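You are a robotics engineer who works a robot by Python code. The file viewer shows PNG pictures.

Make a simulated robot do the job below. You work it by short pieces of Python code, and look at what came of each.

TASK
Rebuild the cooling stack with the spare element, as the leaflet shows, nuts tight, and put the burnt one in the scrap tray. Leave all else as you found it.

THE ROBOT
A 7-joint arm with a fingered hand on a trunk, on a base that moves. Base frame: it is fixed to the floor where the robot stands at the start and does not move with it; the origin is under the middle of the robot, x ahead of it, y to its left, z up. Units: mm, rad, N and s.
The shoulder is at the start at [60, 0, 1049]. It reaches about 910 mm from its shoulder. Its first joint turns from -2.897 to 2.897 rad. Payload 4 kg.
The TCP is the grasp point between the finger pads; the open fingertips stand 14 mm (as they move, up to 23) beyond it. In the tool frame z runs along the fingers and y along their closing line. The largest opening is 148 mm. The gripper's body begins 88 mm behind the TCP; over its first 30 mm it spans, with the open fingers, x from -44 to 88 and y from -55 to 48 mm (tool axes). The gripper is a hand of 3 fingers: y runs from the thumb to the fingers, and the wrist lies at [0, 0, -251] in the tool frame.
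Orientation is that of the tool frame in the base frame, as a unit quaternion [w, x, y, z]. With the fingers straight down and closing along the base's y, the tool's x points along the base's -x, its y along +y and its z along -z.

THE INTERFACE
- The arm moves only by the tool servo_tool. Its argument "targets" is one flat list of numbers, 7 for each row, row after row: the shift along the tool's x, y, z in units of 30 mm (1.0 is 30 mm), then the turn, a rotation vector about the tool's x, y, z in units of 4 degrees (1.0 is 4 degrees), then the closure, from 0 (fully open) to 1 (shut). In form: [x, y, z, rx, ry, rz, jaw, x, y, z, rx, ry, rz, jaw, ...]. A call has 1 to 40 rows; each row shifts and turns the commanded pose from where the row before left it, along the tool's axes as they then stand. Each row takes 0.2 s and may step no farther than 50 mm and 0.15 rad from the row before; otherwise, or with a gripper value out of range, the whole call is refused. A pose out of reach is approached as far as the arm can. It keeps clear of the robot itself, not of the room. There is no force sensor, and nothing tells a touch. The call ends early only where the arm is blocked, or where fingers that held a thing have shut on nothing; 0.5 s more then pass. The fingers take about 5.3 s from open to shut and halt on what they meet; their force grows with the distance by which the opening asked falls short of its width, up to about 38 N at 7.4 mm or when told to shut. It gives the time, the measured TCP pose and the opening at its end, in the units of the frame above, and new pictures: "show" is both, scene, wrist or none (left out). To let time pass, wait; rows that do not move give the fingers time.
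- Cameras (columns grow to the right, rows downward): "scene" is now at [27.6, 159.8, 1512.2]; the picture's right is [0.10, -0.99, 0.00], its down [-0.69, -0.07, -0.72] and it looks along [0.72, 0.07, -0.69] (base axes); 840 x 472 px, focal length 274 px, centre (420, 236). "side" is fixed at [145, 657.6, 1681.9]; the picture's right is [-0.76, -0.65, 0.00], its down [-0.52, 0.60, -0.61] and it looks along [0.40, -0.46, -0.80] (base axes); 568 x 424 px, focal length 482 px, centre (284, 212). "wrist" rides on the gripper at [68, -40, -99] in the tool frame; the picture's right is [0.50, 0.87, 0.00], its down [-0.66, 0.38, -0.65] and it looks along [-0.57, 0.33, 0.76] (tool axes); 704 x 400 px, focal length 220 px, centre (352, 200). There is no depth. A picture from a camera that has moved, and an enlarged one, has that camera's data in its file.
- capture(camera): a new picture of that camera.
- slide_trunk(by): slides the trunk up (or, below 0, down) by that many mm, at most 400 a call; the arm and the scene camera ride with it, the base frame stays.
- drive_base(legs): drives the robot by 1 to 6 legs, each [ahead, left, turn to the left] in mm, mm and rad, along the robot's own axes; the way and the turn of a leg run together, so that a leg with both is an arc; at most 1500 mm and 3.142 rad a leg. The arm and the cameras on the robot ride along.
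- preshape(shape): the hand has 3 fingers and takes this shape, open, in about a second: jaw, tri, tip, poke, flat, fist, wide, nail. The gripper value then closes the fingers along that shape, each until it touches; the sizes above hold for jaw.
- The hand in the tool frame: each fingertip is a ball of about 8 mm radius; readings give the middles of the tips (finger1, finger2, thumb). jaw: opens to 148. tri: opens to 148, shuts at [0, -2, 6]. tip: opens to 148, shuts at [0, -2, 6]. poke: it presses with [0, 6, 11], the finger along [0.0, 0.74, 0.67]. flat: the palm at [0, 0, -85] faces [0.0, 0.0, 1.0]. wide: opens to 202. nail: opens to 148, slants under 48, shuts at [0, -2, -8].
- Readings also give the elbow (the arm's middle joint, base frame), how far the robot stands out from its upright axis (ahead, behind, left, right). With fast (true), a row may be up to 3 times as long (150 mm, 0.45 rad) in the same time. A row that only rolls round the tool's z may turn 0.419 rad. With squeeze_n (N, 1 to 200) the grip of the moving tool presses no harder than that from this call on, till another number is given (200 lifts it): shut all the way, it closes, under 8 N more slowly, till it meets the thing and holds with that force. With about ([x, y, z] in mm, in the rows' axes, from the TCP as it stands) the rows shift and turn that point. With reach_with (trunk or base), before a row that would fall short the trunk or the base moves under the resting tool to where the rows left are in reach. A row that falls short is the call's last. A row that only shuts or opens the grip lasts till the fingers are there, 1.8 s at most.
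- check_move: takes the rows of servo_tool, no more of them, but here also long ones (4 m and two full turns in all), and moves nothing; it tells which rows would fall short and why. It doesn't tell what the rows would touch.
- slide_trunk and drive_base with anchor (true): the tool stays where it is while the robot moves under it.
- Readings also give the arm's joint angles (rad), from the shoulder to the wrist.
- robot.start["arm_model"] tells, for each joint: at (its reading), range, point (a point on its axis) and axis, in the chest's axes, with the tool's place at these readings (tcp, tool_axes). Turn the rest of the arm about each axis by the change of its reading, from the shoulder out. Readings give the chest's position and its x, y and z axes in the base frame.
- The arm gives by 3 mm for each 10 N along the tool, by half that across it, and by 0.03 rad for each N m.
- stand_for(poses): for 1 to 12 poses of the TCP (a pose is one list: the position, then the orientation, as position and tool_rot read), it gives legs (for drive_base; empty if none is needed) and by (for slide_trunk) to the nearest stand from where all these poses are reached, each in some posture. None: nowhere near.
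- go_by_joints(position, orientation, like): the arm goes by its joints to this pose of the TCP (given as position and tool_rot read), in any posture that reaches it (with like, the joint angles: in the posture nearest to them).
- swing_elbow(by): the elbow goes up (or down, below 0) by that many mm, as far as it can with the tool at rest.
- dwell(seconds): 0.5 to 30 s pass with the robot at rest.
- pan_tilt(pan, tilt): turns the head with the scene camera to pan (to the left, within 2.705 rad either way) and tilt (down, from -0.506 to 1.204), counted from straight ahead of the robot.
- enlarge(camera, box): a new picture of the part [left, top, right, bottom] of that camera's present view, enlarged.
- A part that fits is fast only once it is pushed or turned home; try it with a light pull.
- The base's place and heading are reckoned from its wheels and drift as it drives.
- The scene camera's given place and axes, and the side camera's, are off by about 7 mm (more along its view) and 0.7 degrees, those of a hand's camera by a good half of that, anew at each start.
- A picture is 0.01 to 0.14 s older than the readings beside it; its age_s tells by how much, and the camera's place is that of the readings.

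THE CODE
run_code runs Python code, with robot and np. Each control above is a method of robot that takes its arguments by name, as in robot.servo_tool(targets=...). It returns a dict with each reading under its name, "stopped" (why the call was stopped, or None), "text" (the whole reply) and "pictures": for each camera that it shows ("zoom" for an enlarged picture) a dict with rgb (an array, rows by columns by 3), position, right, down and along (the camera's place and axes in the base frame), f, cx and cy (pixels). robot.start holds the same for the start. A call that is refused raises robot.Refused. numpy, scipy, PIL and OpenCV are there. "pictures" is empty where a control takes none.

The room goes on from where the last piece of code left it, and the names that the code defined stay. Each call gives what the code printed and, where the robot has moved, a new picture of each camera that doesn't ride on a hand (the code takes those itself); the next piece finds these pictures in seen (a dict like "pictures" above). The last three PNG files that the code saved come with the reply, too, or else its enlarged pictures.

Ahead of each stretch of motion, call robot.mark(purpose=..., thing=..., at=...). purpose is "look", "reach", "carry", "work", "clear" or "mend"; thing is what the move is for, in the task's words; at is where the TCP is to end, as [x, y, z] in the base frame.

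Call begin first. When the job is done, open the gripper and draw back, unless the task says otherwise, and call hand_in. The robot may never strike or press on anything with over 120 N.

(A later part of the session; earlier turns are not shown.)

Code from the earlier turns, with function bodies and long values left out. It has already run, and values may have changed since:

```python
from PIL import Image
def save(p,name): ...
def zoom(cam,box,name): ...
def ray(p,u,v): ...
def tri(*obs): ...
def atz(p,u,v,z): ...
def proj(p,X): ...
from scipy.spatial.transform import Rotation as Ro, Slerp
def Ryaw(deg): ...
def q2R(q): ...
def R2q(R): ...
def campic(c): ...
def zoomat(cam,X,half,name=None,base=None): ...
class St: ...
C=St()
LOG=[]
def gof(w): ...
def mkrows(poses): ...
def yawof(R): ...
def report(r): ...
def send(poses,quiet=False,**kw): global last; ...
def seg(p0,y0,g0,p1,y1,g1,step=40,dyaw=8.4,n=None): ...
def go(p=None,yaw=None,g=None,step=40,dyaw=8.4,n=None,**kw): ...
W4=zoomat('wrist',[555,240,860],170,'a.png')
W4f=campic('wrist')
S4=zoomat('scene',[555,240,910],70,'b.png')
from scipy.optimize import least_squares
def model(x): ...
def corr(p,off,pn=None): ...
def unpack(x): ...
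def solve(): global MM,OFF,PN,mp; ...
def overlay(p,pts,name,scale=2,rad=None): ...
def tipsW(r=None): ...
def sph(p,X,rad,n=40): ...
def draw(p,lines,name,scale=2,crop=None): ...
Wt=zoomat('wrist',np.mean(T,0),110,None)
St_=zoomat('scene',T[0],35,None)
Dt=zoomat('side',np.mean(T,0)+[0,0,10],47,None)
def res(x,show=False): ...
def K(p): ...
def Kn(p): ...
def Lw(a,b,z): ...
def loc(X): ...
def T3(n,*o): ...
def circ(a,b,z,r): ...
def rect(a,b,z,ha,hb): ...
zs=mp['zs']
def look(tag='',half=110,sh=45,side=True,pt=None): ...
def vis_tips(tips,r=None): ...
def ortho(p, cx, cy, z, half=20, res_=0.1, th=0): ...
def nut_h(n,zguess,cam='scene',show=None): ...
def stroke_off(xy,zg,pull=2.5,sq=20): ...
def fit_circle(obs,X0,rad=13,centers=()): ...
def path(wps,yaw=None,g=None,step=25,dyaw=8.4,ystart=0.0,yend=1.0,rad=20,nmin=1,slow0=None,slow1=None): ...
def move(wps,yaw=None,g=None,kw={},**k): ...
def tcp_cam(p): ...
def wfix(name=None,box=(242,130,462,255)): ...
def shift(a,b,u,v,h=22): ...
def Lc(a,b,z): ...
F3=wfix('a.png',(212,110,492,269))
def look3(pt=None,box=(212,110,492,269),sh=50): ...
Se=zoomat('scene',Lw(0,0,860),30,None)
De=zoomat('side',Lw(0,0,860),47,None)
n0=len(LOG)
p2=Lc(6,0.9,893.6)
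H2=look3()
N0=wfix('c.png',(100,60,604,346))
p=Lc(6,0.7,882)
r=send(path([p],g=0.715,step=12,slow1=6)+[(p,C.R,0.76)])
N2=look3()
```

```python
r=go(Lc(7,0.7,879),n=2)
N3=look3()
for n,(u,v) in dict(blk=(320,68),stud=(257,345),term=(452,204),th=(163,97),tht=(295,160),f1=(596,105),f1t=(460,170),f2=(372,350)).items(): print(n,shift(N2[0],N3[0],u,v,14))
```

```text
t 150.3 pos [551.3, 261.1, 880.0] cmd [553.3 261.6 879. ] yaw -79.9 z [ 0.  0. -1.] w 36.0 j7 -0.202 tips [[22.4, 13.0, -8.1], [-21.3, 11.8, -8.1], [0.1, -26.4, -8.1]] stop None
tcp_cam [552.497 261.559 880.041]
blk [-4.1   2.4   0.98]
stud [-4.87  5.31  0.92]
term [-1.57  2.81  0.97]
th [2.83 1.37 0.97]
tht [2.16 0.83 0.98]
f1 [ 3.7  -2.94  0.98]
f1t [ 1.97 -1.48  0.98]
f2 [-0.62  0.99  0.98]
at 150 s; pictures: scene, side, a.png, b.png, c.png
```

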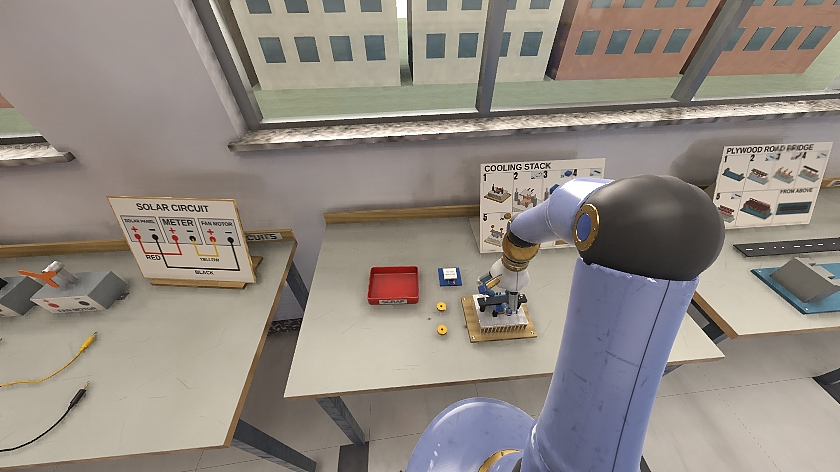

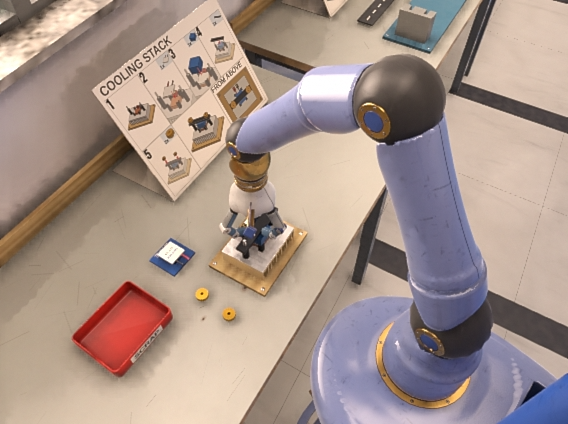

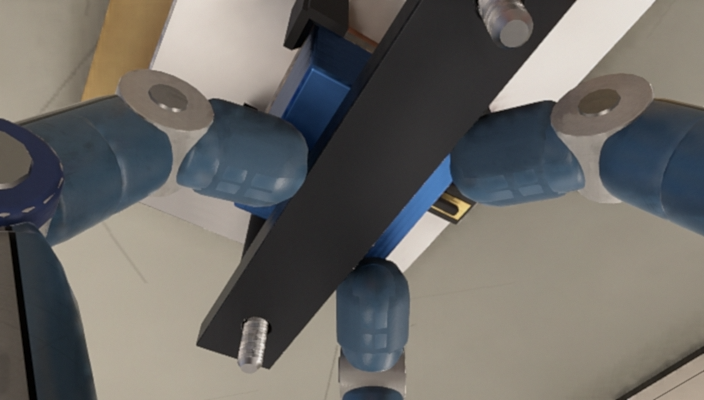

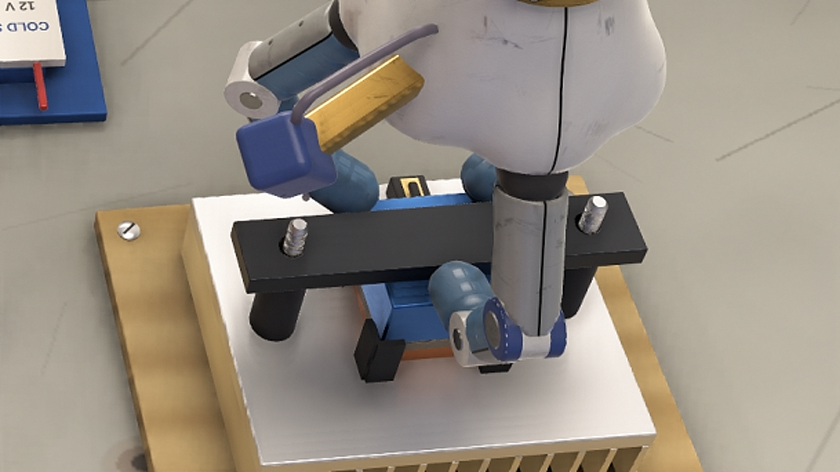

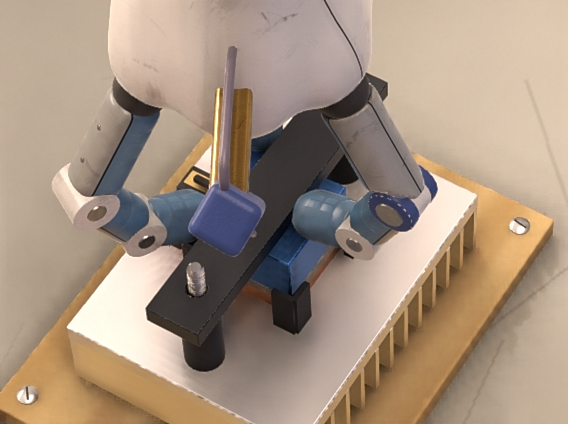

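```python
r=send([(C.p,C.R,1.0)],squeeze_n=5)
N4=look3()
for n,(u,v) in dict(blk=(316,70),stud=(252,350),barend=(215,345)).items(): print(n,shift(N3[0],N4[0],u,v,14))
```

```text
t 151.4 pos [552.8, 261.3, 878.7] cmd [553.3 261.6 879. ] yaw -79.9 z [-0.     0.003 -1.   ] w 30.0 j7 -0.202 tips [[17.5, 11.2, -9.1], [-18.7, 10.6, -9.0], [0.1, -22.6, -8.3]] stop None
tcp_cam [552.36  261.612 879.438]
blk [0.24 1.96 0.97]
stud [-0.06  1.98  0.94]
barend [1.45 2.89 1.  ]
at 151 s; pictures: scene, side, a.png, b.png, c.png
```

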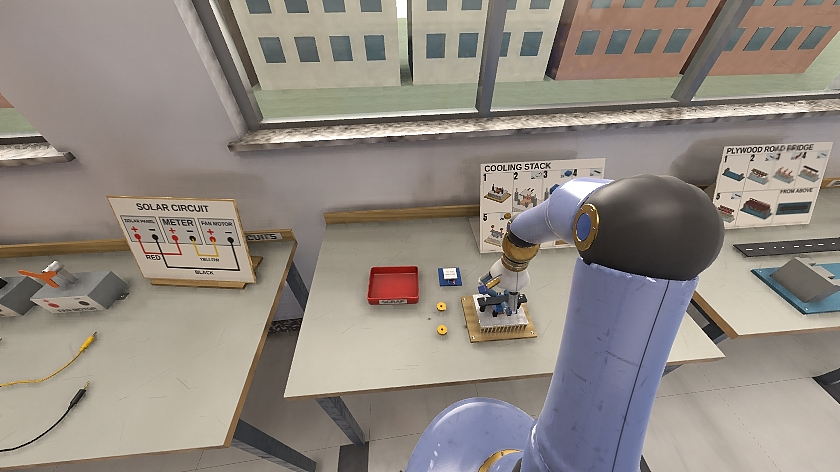

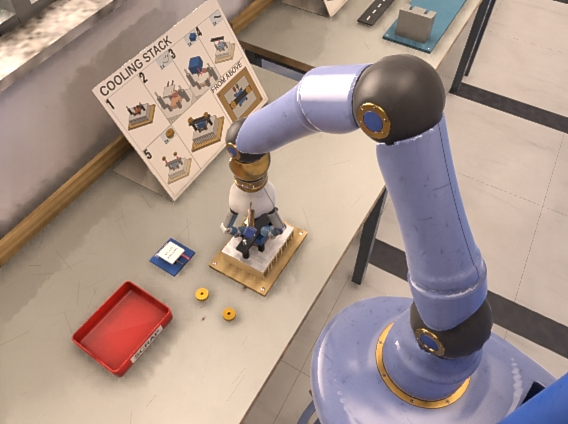

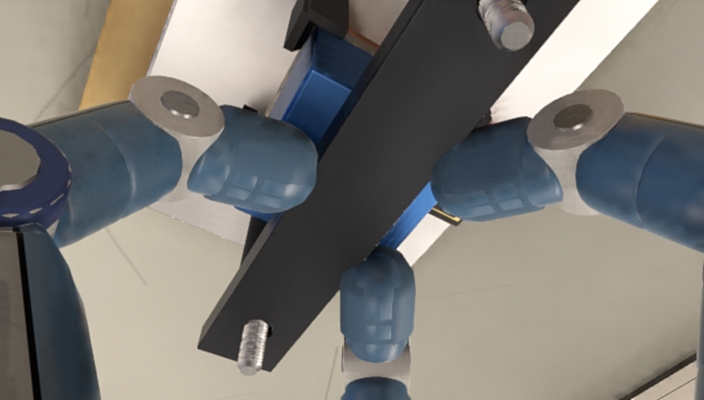

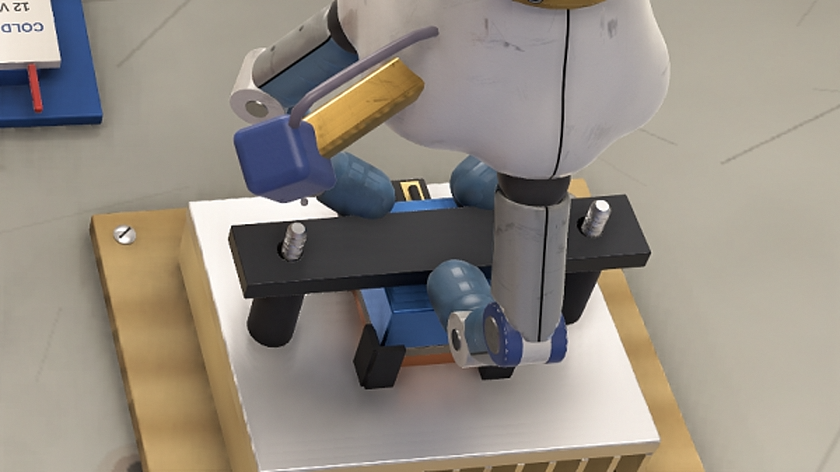

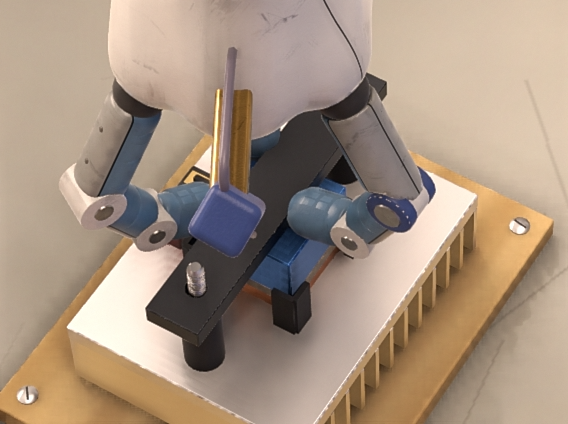

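```python
robot.mark(purpose='carry',thing='clamp bar',at=Lc(-29,-178,800).tolist())
r=go(Lc(7,0.7,888),n=2)
N5=look3()
for n,(u,v) in dict(blk=(316,70),stud=(252,350),barend=(215,345)).items(): print(n,shift(N4[0],N5[0],u,v,14))
```

```text
t 152.1 pos [553.1, 260.1, 888.5] cmd [553.3 261.6 888. ] yaw -79.9 z [ 0.001  0.002 -1.   ] w 28.7 j7 -0.204 tips [[17.9, 10.8, -9.6], [-17.1, 10.9, -8.8], [0.4, -22.8, -7.7]] stop None
tcp_cam [552.668 261.817 887.955]
blk [  6.28 -17.37   0.82]
stud [  2.03 -17.57   0.47]
barend [ 1.92 -0.8   1.  ]
at 152 s; pictures: scene, side, a.png, b.png, c.png
```

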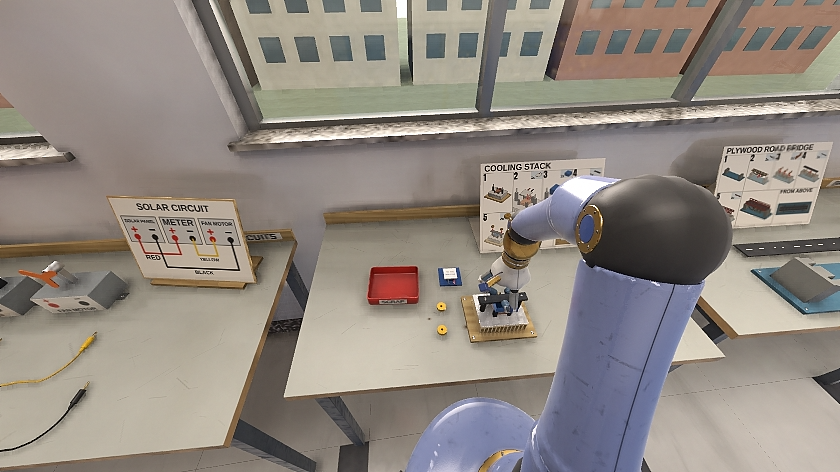

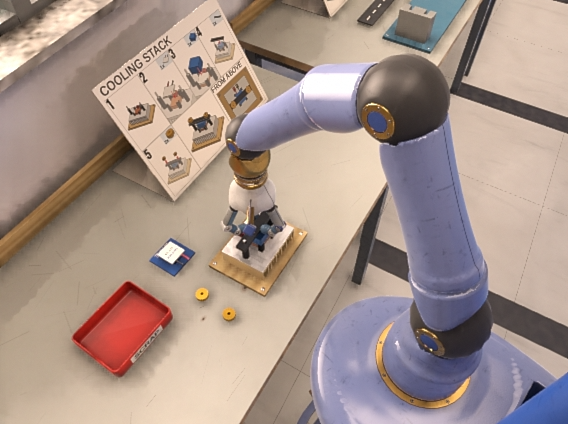

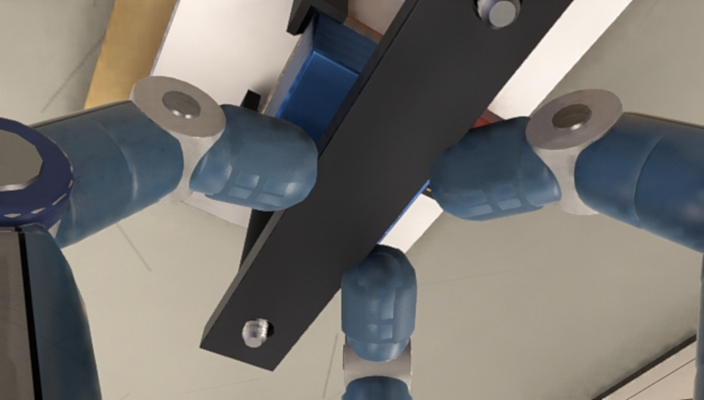

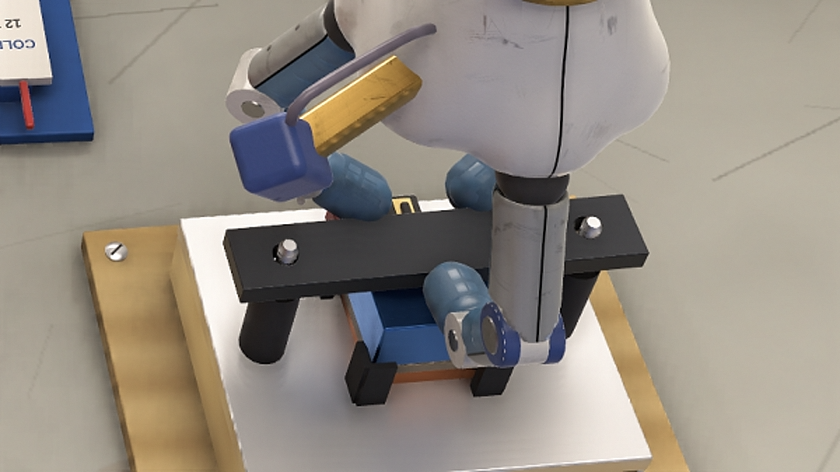

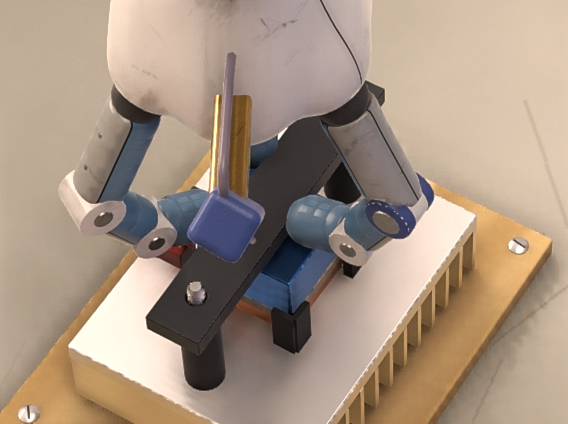

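```python
parkBar=Lc(-29,-180,799.8)
r=move([Lc(7,0.5,922),Lc(-29,-180,922),parkBar],step=28,slow0=7,slow1=5,rad=12)
N6=look3()
for n,(u,v) in dict(barend=(215,345),tht=(300,170),f1t=(445,180)).items(): print(n,shift(N5[0],N6[0],u,v,14))
```

```text
t 155.8 pos [547.4, 76.7, 799.4] cmd [549.4  77.4 799.8] yaw -79.9 z [-0.     0.003 -1.   ] w 28.5 j7 -0.682 tips [[16.3, 11.1, -10.4], [-17.1, 10.9, -8.8], [0.4, -22.8, -7.7]] stop None
tcp_cam [547.591  75.873 799.618]
barend [-0.55 -1.39  0.99]
tht [0.62 0.28 0.91]
f1t [1.23 6.14 0.9 ]
at 156 s; pictures: scene, side, a.png, b.png, c.png
```

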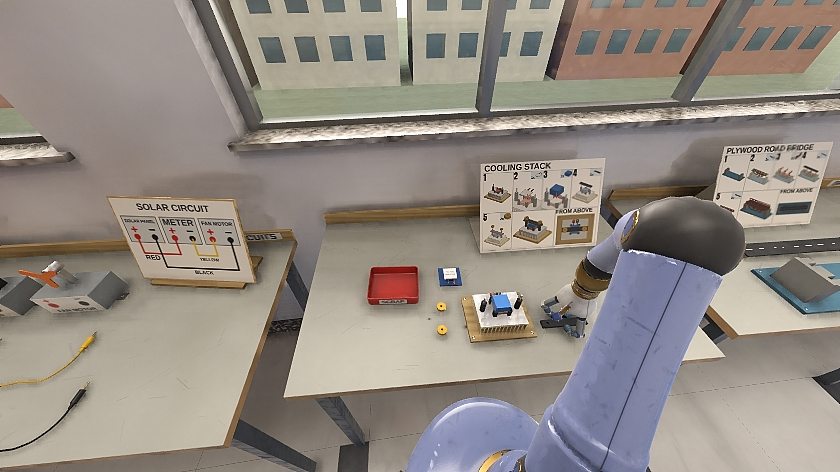

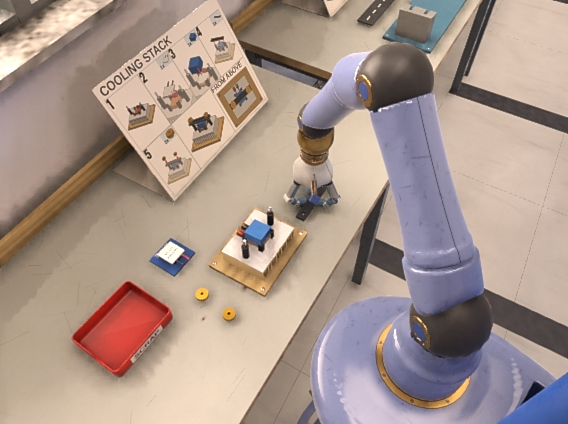

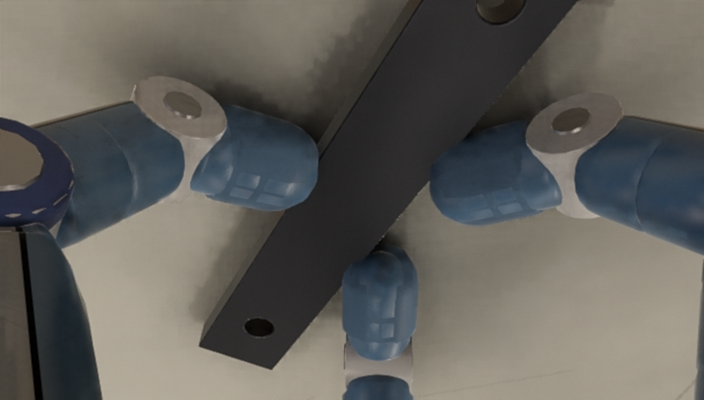

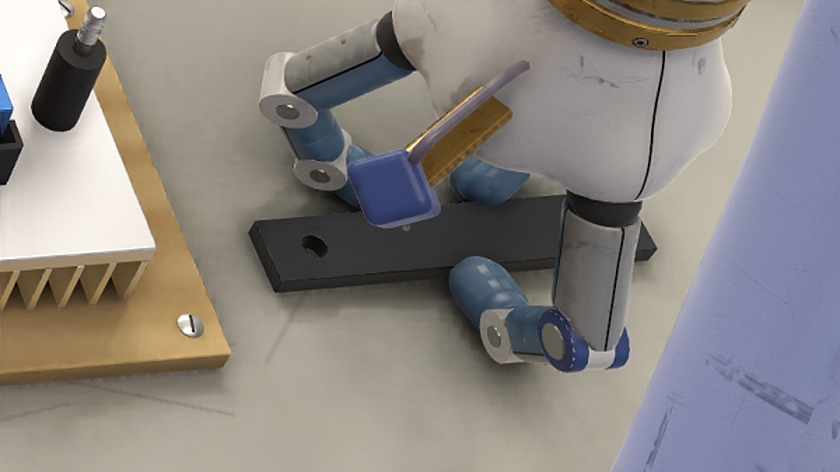

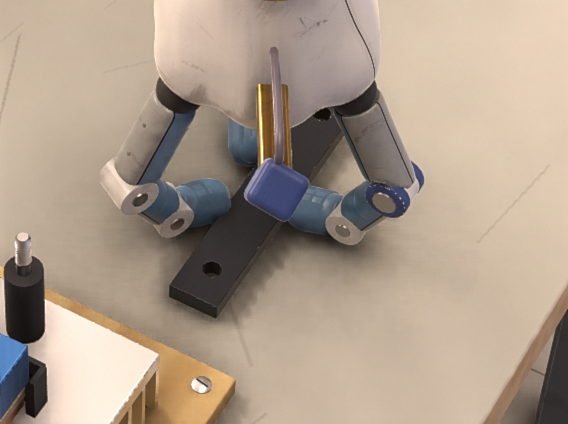

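```python
robot.mark(purpose='clear',thing='clamp bar',at=parkBar.tolist())
r=send([(parkBar-[0,0,0.6],C.R,1.0),(parkBar-[0,0,0.6],C.R,0.71)])
N7=wfix('c.png',(212,110,492,269));print(shift(N6[0],N7,215,345,14),shift(N6[0],N7,259,328,14),tcp_cam(N7)[0])
Sk=zoomat('scene',Lw(5,0,865),35,None); Dk=zoomat('side',Lw(5,0,865),40,None)
Image.fromarray(Sk['rgb']).resize((1680,944),Image.BICUBIC).save('a.png');Image.fromarray(Se['rgb']).resize((1680,944),Image.BICUBIC).save('b.png');Image.fromarray(De['rgb']).resize((1420,1060),Image.BICUBIC).save('c.png')
```

```text
t 157.5 pos [547.3, 76.8, 799.6] cmd [549.4  77.4 799.2] yaw -79.9 z [-0.     0.003 -1.   ] w 45.5 j7 -0.682 tips [[25.0, 14.5, -7.6], [-25.8, 15.3, -8.4], [0.2, -31.4, -8.1]] stop None
[ 1.52 -0.01  1.  ] [ 1.07 -0.37  0.96] [547.557  75.899 799.897]
at 157 s; pictures: scene, side, a.png, b.png, c.png
```

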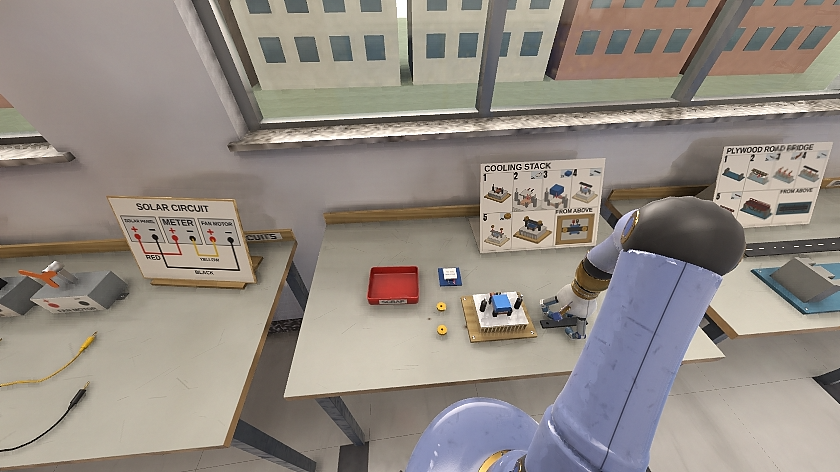

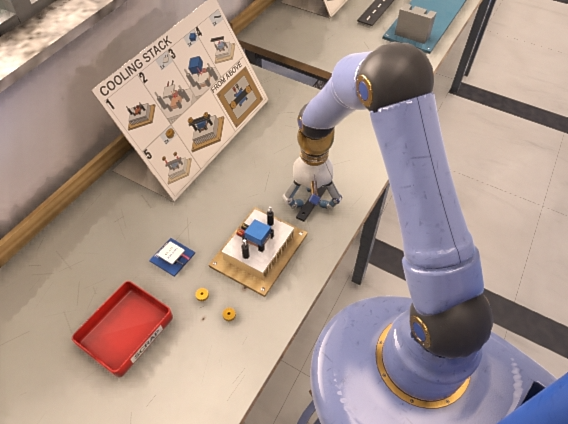

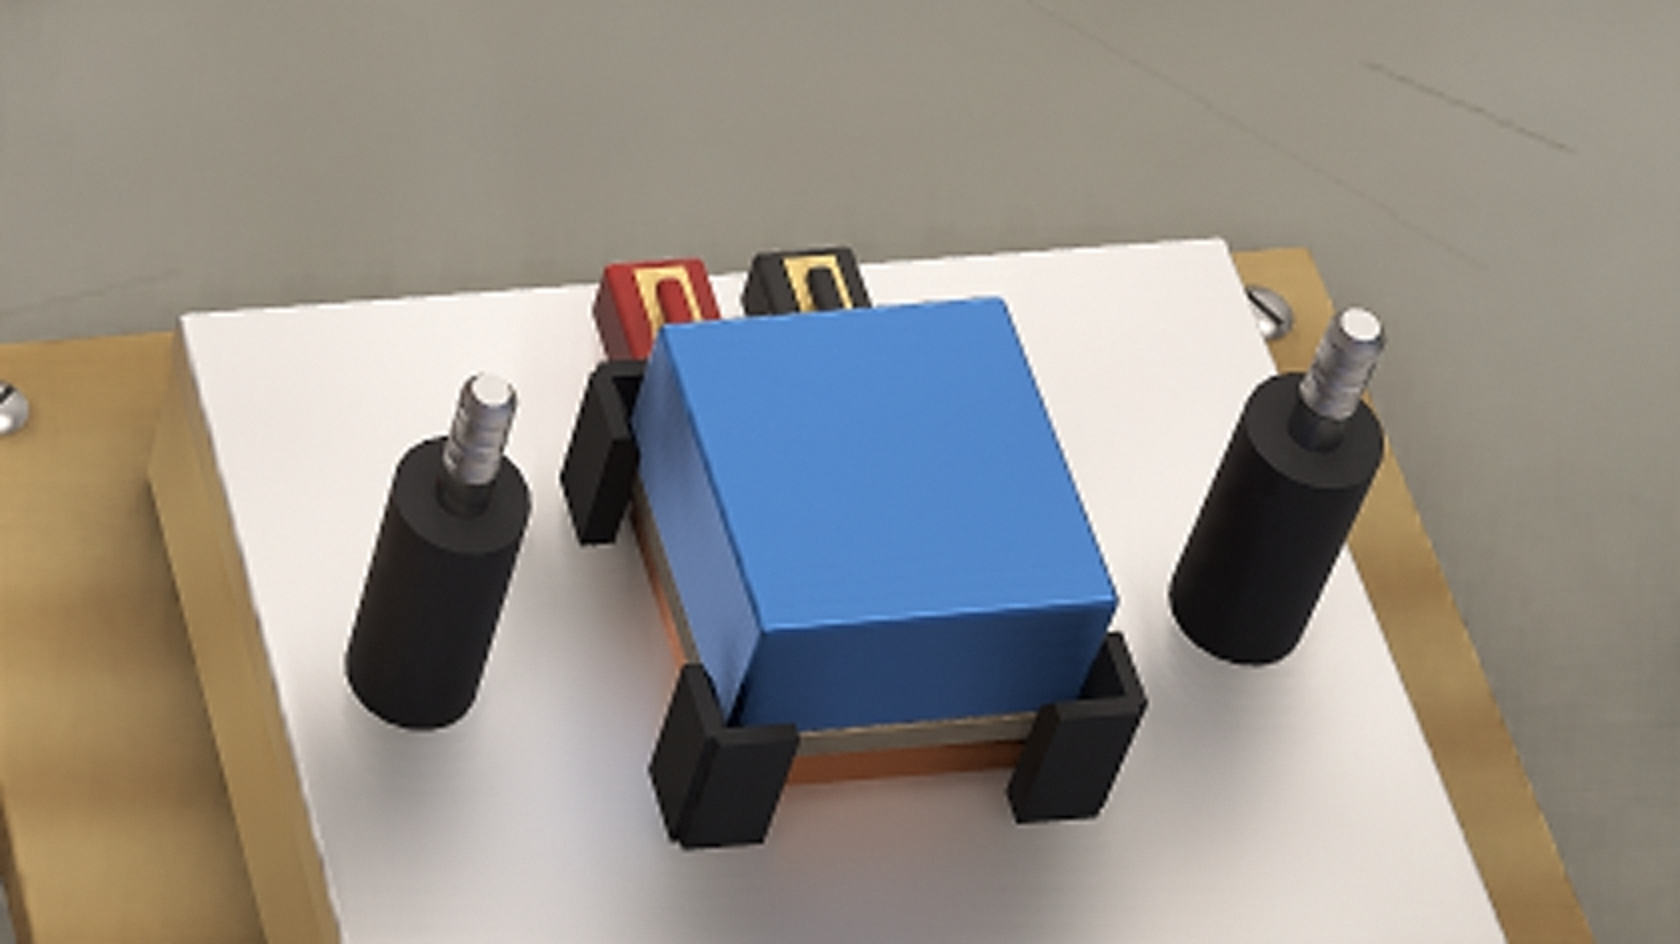

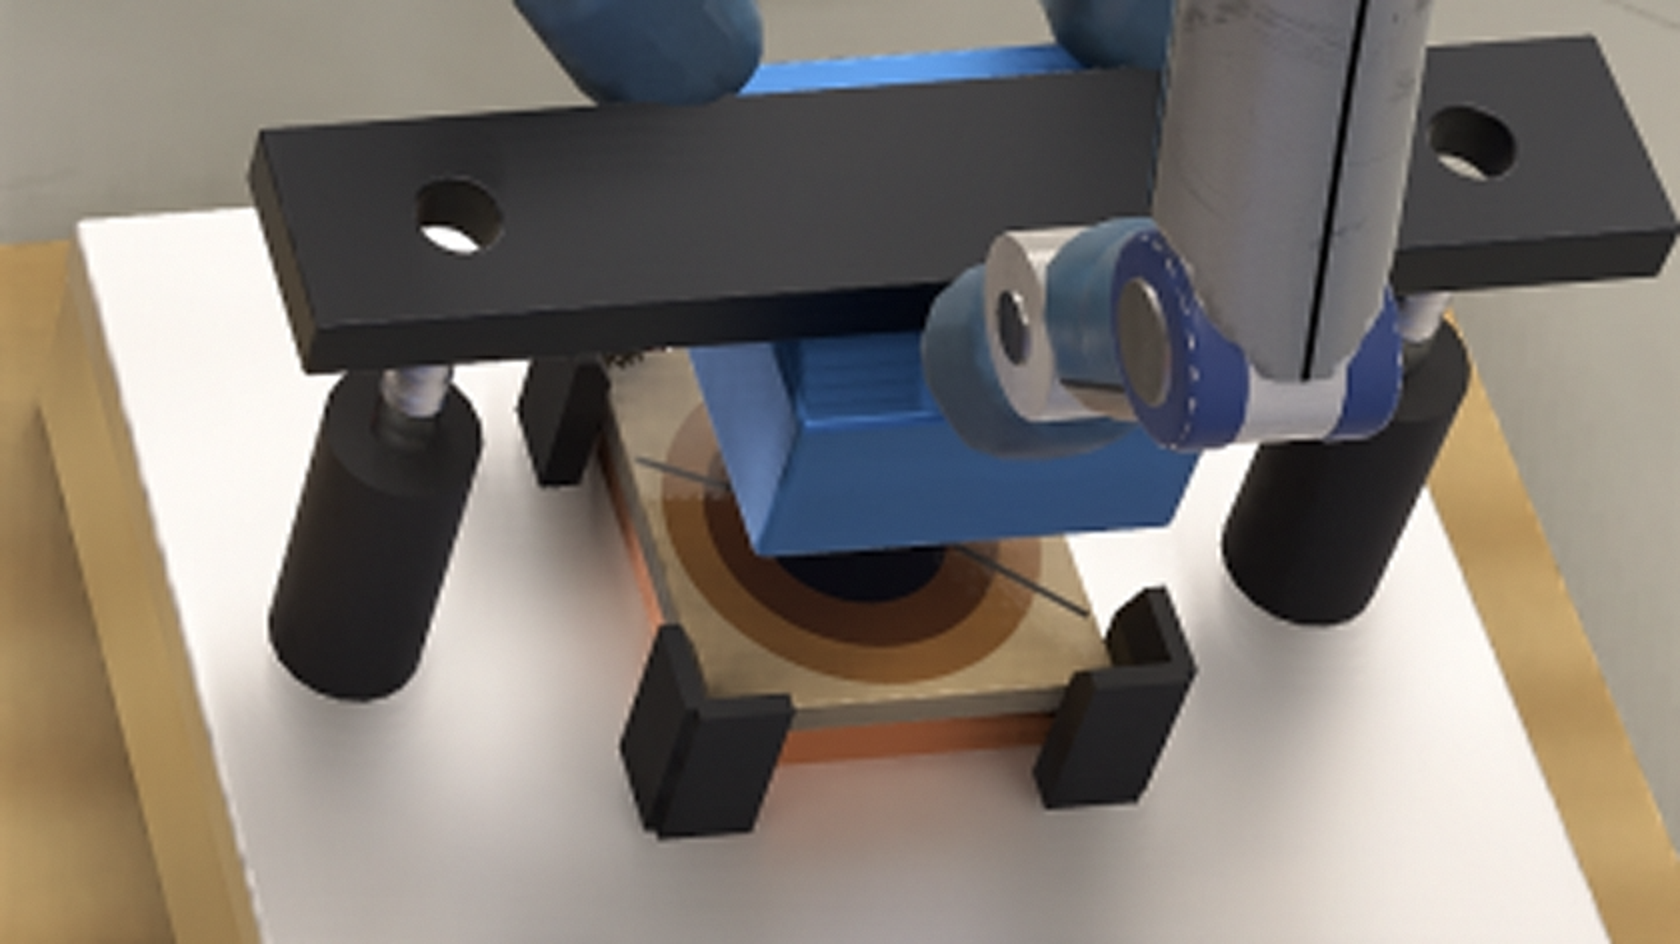

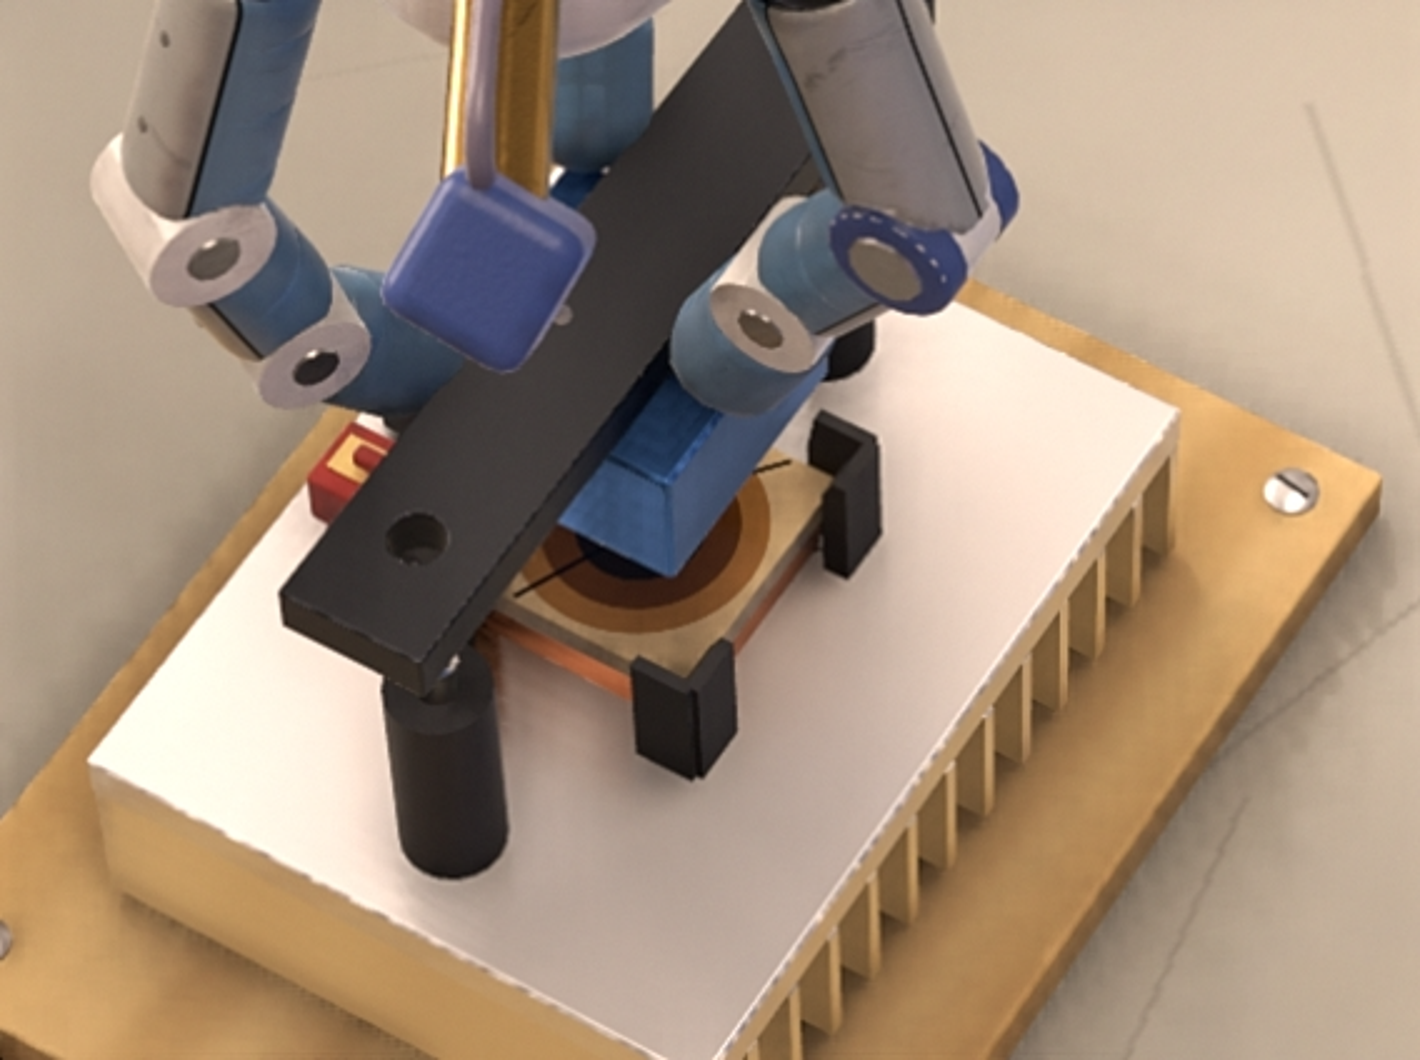

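```python
def onplane(p,u,v,axis,val):
    o,d=ray(p,u,v); ol=loc(o); dl=loc(o+d)-ol; t=(val-ol[axis])/dl[axis]; return np.round(ol+t*dl,1)
k=K(Sk); e=K(Se); de=K(De)
print('guide feet',[onplane(k,u/2,v/2,2,zs) for u,v in[(682,848),(765,843),(1017,823),(1098,818),(650,770),(582,546),(612,543),(561,476),(671,838),(1007,790)]])
print('guide tops',[onplane(k,u/2,v/2,0,-23.7) for u,v in[(715,745),(800,740),(1057,718),(1143,712)]])
print('elem near side',[onplane(e,u/2,v/2,0,-20) for u,v in[(920,699),(920,724),(920,754)]], 'left side',[onplane(de,u/2.5,v/2.5,1,20) for u,v in[(560,629),(560,647),(560,668)]])
print('block',[onplane(k,u/2,v/2,2,883.3) for u,v in[(762,629),(1116,599),(1001,297),(664,324)]], onplane(e,758/2,557/2,0,-19.5),onplane(e,800/2,421/2,0,-19.5))
print('post top',onplane(k,462/2,494/2,0,0),onplane(k,1316/2,429/2,0,0),'stud top',onplane(k,490/2,390/2,0,0),onplane(k,1357/2,326/2,0,0))
# finger links at opening 47
tp,tR=tcp_cam(Wt); kw_,ks_,kd_=K(Wt),K(St_),K(Dt)
def fpos(i,rho,z,lat):
    a=np.radians([30,150,-90][i]);return tp+[0,0,1.4]+tR@np.array([rho*np.cos(a)-lat*np.sin(a),rho*np.sin(a)+lat*np.cos(a),z])
def fit_hub(obs):
    s=least_squares(lambda x:np.concatenate([proj(p,fpos(i,x[0],x[1],sg*x[2]))-np.array(uv) for p,i,sg,uv in obs]),[45,-10,9]);return np.round(s.x,1),np.round(s.fun,1)
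print(fit_hub([(kw_,0,-1,(661,63.5)),(kw_,2,1,(167,96)),(ks_,0,1,(541,258)),(kd_,0,1,(387.5,148.5)),(kd_,2,-1,(133,160))]))
print(fit_hub([(K(W4),2,1,(104,244)),(ks_,0,1,(646,177)),(kd_,0,1,(415,72)),(kd_,2,-1,(78,87))]))
```

```text
guide feet [array([-24.1,  23.3, 845.7]), array([-24.2,  13.9, 845.7]), array([-24.2, -14.8, 845.7]), array([-24.3, -24. , 845.7]), array([-14.3,  24.2, 845.7]), array([ 14.7,  24.2, 845.7]), array([ 14.8,  20.6, 845.7]), array([ 24.1,  24.2, 845.7]), array([-22.8,  24.2, 845.7]), array([-20.1, -14.9, 845.7])]
guide tops [array([-23.7,  23.4, 866.8]), array([-23.7,  13.9, 866.4]), array([-23.7, -14.7, 866.9]), array([-23.7, -24.3, 866.8])]
elem near side [array([-20. ,  -0.6, 860.7]), array([-20. ,  -1.5, 856. ]), array([-20. ,  -2.7, 850.4])] left side [array([  0.3,  20. , 859.6]), array([  0.6,  20. , 855. ]), array([  0.9,  20. , 849.5])]
block [array([-19.7,  20.3, 883.3]), array([-19.4, -18.9, 883.3]), array([ 19.5, -18.5, 883.3]), array([ 19.2,  20.2, 883.3])] [-19.5  20.3 887.6] [-19.5  20.9 910.4]
post top [  0.   48.  882.5] [  0.  -48.1 882.8] stud top [  0.   48.2 902.7] [  0.  -47.6 902.8]
(array([ 43.3, -21.2,  13.1]), array([-15.1,  15.1, -13.5, -19.1,  -4.2, -10. ,   1.7,  -1.8, -12.2,
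         0.1]))
(array([ 58.2, -44. ,   7.8]), array([ 5.4,  3.4,  8.8,  3.6,  3.8, -0.8,  5.9,  0.6]))
at 157 s; pictures: none, as the robot has not moved
```

```python
print('f1 distal',fit_hub([(kw_,0,-1,(661,63.5)),(ks_,0,1,(541,258)),(kd_,0,1,(387.5,148.5))]))
print('th distal',fit_hub([(kw_,2,1,(167,96)),(kd_,2,-1,(133,160)),(K(S4),2,-1,(438.5,101.5))]))
print('f2 distal',fit_hub([(ks_,1,-1,(202,307)),(kd_,1,-1,(291,320)),(kd_,1,1,(238,322))]))
print('th mid',fit_hub([(K(W4),2,1,(104,244)),(kd_,2,-1,(78,87))]))
save(W4f,'a.png');W4f['cam']='wrist'
Image.fromarray(N0['rgb']).save('b.png')
```

```text
f1 distal (array([ 46.8, -11.9,   7.8]), array([-0.3,  1.8,  1.1,  1.4,  1. ,  1.6]))
th distal (array([ 40.9, -17.8,   9.2]), array([-0.2,  0.2,  0.7,  1.1, -0.3, -1. ]))
f2 distal (array([ 48.6, -12. ,   8.3]), array([-5.7,  8. , -0.1, -8.2,  0.8, -7.5]))
th mid (array([ 58. , -47.6,  11.4]), array([-0.3,  0.2,  0.3,  0.9]))
at 157 s; pictures: a.png, b.png
```

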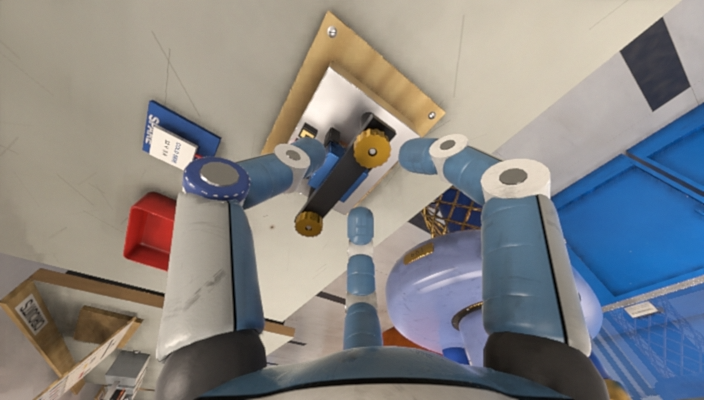

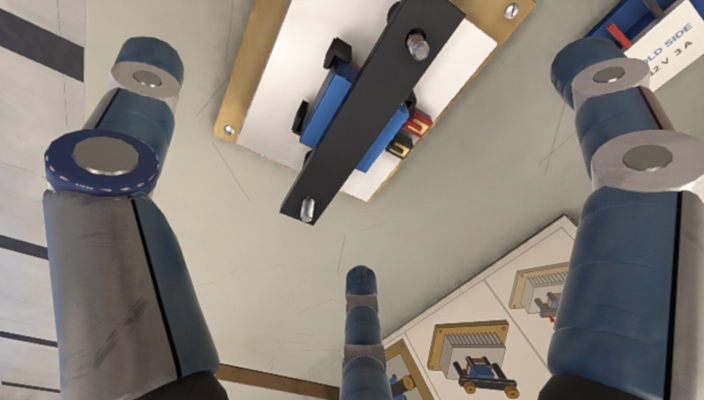

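```python
errs=np.array([np.array(l[3]['position'])-l[0] for l in LOG[n0:]]);print(np.median(errs,0))
barCmd=C.p.copy()
DC=np.array([0.8,0.5,-0.3])
pk=Lc(-6,0,880)
robot.mark(purpose='reach',thing='blue block',at=pk.tolist())
r=go(C.p+[0,0,55],n=3)
r=robot.preshape(shape='jaw');last=r;C.g=0.0
r=move([[C.p[0],C.p[1],945],Lc(-6,0,945),Lc(-6,0,905)],g=0.62,step=18,slow1=9,rad=35,nmin=17)
K1=look3(box=(182,40,522,233))
```

```text
[-0.547 -0.474  0.5  ]
t 158.5 pos [549.4, 77.8, 855.2] cmd [549.4  77.4 854.2] yaw -79.9 z [ 0.  0. -1.] w 40.5 j7 -0.675 tips [[25.7, 14.6, -8.2], [-25.6, 14.4, -7.4], [0.0, -29.0, -8.0]] stop None
t 163.3 pos [540.0, 259.9, 904.9] cmd [541.5 259.1 904.7] yaw -79.9 z [-0.     0.003 -1.   ] w 56.8 j7 -0.206 tips [[31.2, 18.0, 6.1], [-29.7, 18.0, 6.5], [0.4, -36.5, 5.8]] stop None
tcp_cam [539.557 259.841 904.762]
at 163 s; pictures: scene, side, a.png, b.png, c.png
```

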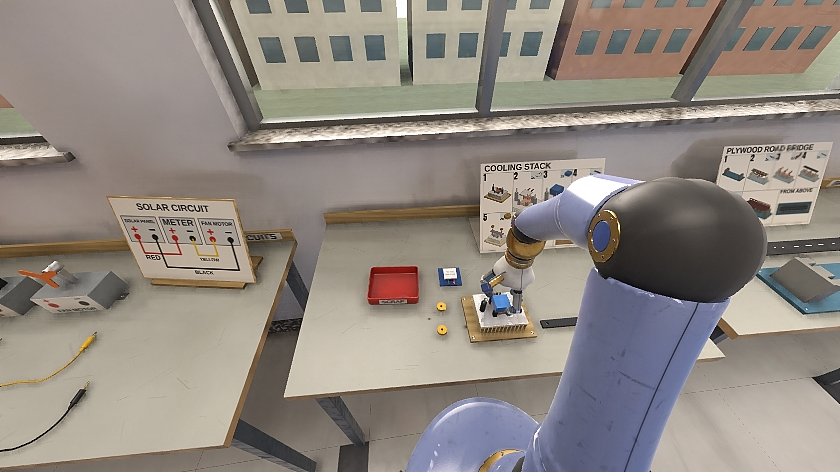

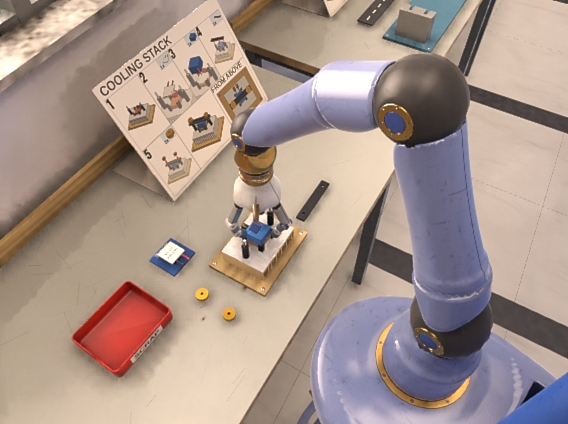

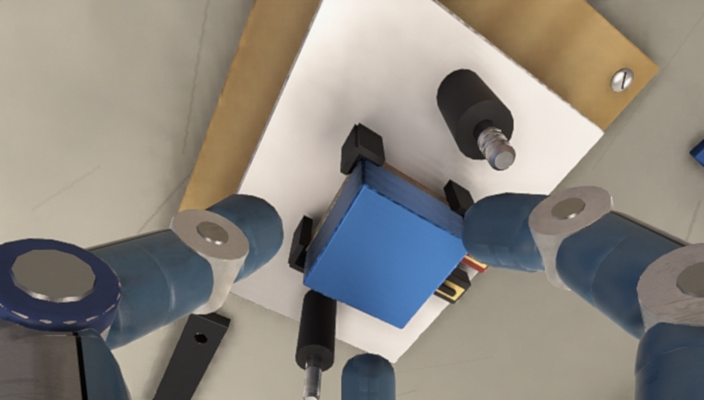

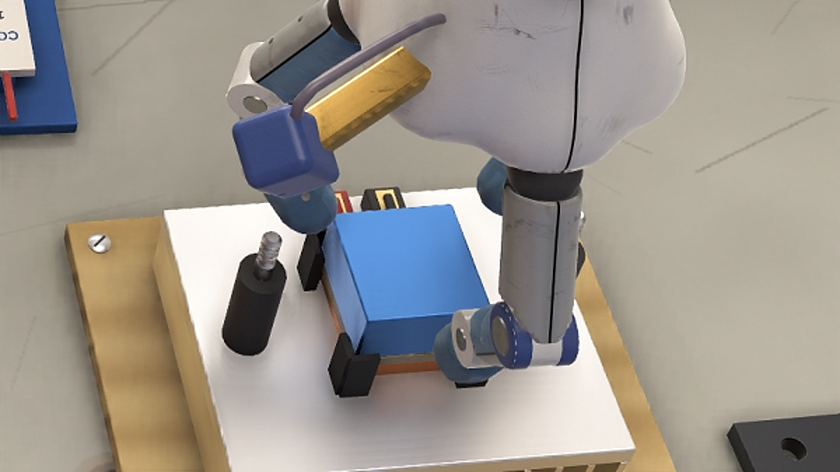

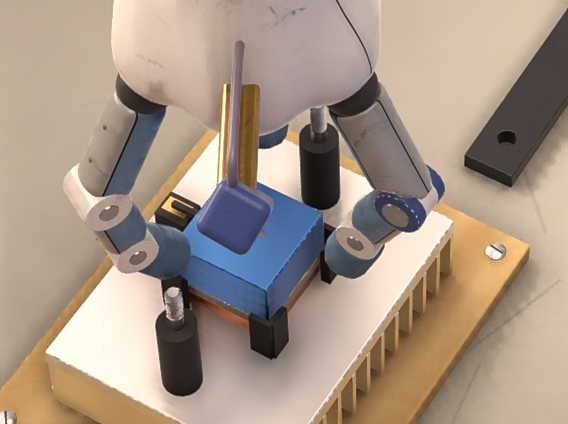

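```python
def pnp(p,obs,verbose=True):
    t0,R_=tcp_cam(p); q0=dict(p); q0['tp']=t0
    def f(x):
        q=corr(q0,OFF['wrist'],x)
        return np.concatenate([(proj(q,X)-np.array(uv))/0.8 for X,uv in obs]+[x/np.array([1.2,1.2,2.5,.002,.002,.003])])
    s=least_squares(f,np.zeros(6),loss='soft_l1',f_scale=1.5);q=corr(q0,OFF['wrist'],s.x)
    Rt=Ro.from_rotvec(s.x[3:]).as_matrix()@R_
    # the mount was fitted against one noisy reading: take that out
    q['tcp']=t0+s.x[:3]; q['Rt']=Rt
    if verbose: print('tcp local',loc(q['tcp']),'corr',s.x,'yaw',yawof(Rt),'res',np.round(s.fun[:-6]*.8,1))
    return q
q=pnp(K1[0],[(Lw(0,48.1,902.7),(504.5,157.5)),(MM['sinkFL'],(604,132)),(MM['sinkFR'],(395,363)),(MM['scrFL'],(622,80)),(MM['boardFL'],(659,68)),(Lw(-23.8,23.8,zs),(358,123))])
print(loc(last['position']),loc(tcp_cam(K1[0])[0]))
print([np.round(loc(atz(q,u,v,883.3)),1) for u,v in[(363,184),(304,285),(402,329),(468,243)]])
```

```text
tcp local [ -6.15    0.966 904.136] corr [ 0.794 -0.296 -0.625  0.001  0.     0.   ] yaw -79.73402309037003 res [-0.   0.2  0.1 -0.  -0.1 -0.4 -0.4 -0.6  0.3  0.3  0.1  0.2]
[ -6.434   1.376 904.9  ] [ -6.88    1.395 904.762]
[array([-20.1,  19.7, 883.3]), array([-19.1, -19.5, 883.3]), array([ 19.6, -18.8, 883.3]), array([ 17.4,  20.1, 883.3])]
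at 163 s; pictures: none, as the robot has not moved
```

```python
pk=Lc(-5.7,-0.8,880)
r=send(path([pk],step=12,slow1=7)+[(pk,C.R,1.0)],squeeze_n=6)
K2=look3(box=(182,40,522,233));print(loc(last['position']))
```

```text
t 166.1 pos [540.6, 256.8, 879.0] cmd [541.9 258.4 879.7] yaw -79.9 z [-0.     0.003 -1.   ] w 35.6 j7 -0.208 tips [[27.5, 15.0, 4.5], [-25.5, 14.4, 4.7], [-0.3, -18.7, 4.4]] stop None
tcp_cam [540.856 257.324 879.342]
[ -6.383  -1.781 879.   ]
at 166 s; pictures: scene, side, a.png, b.png, c.png
```

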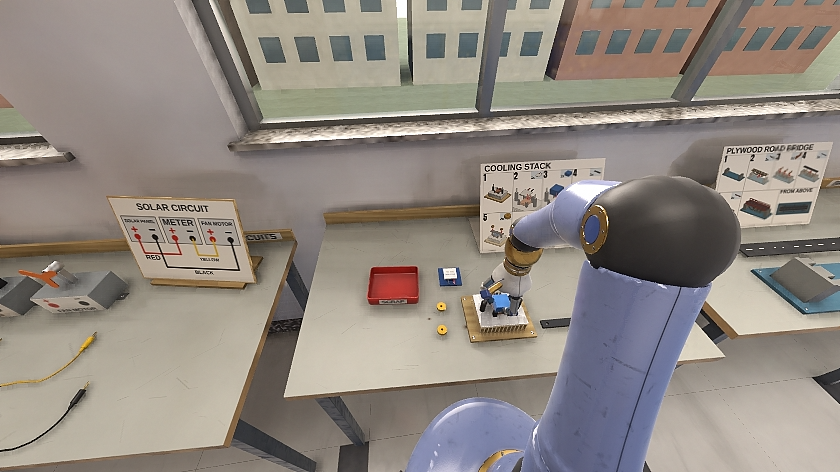

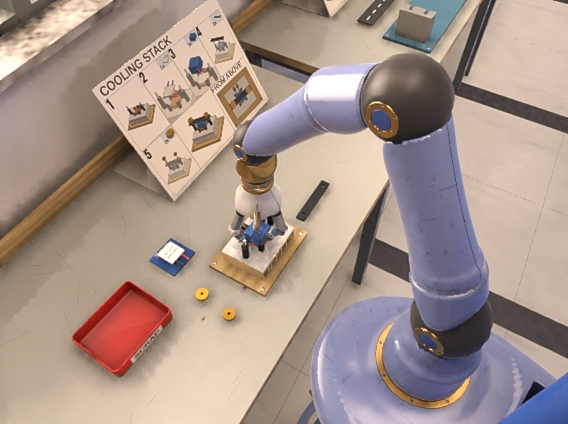

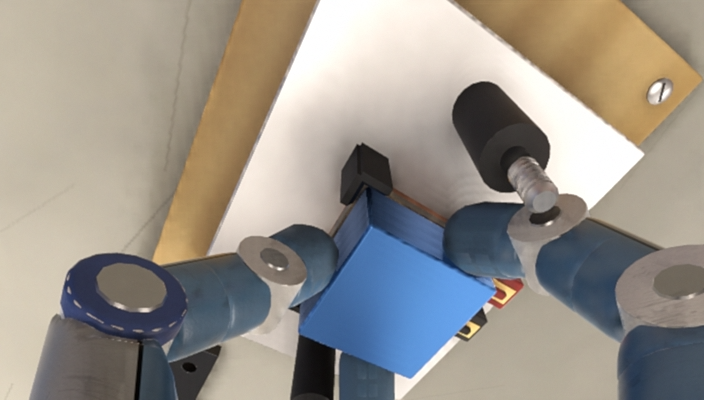

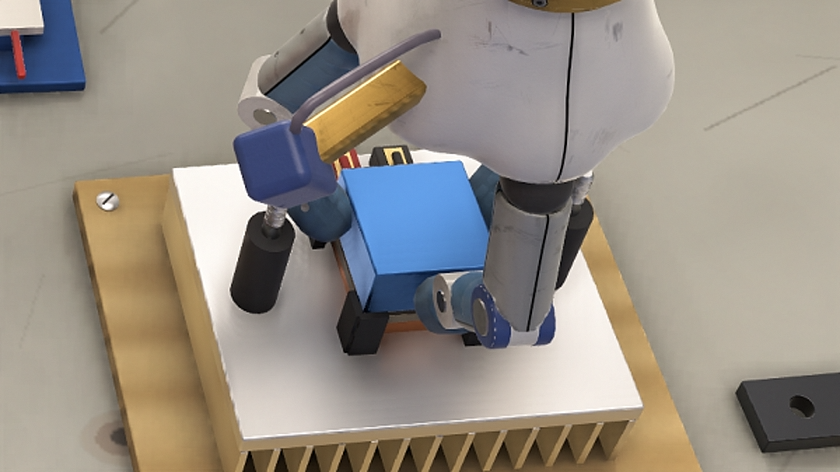

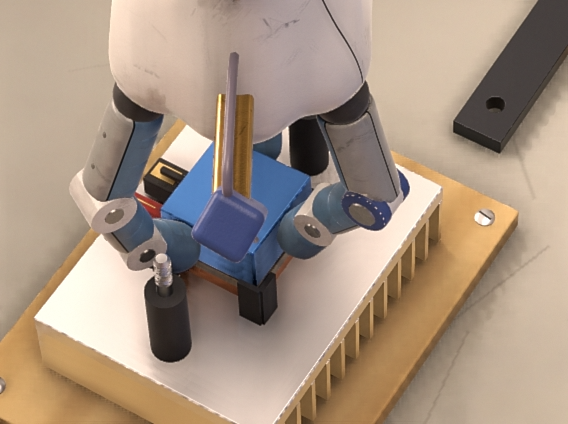

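```python
parkBlk=Lc(55,-140,823)
robot.mark(purpose='carry',thing='blue block',at=parkBlk.tolist())
r=go(Lc(-5.7,-0.4,905),n=3)
K3=look3(box=(182,40,522,233));print(shift(K2[0],K3[0],371,226,14),shift(K2[0],K3[0],405,365,14))
```

```text
t 167.2 pos [541.1, 258.5, 905.8] cmd [541.8 258.8 904.7] yaw -79.9 z [-0.     0.003 -1.   ] w 34.8 j7 -0.209 tips [[27.5, 15.0, 4.5], [-25.5, 14.4, 4.7], [-0.3, -18.7, 4.4]] stop None
tcp_cam [540.969 258.009 904.709]
[1.16 1.84 0.79] [0.6  0.2  0.93]
at 167 s; pictures: scene, side, a.png, b.png, c.png
```

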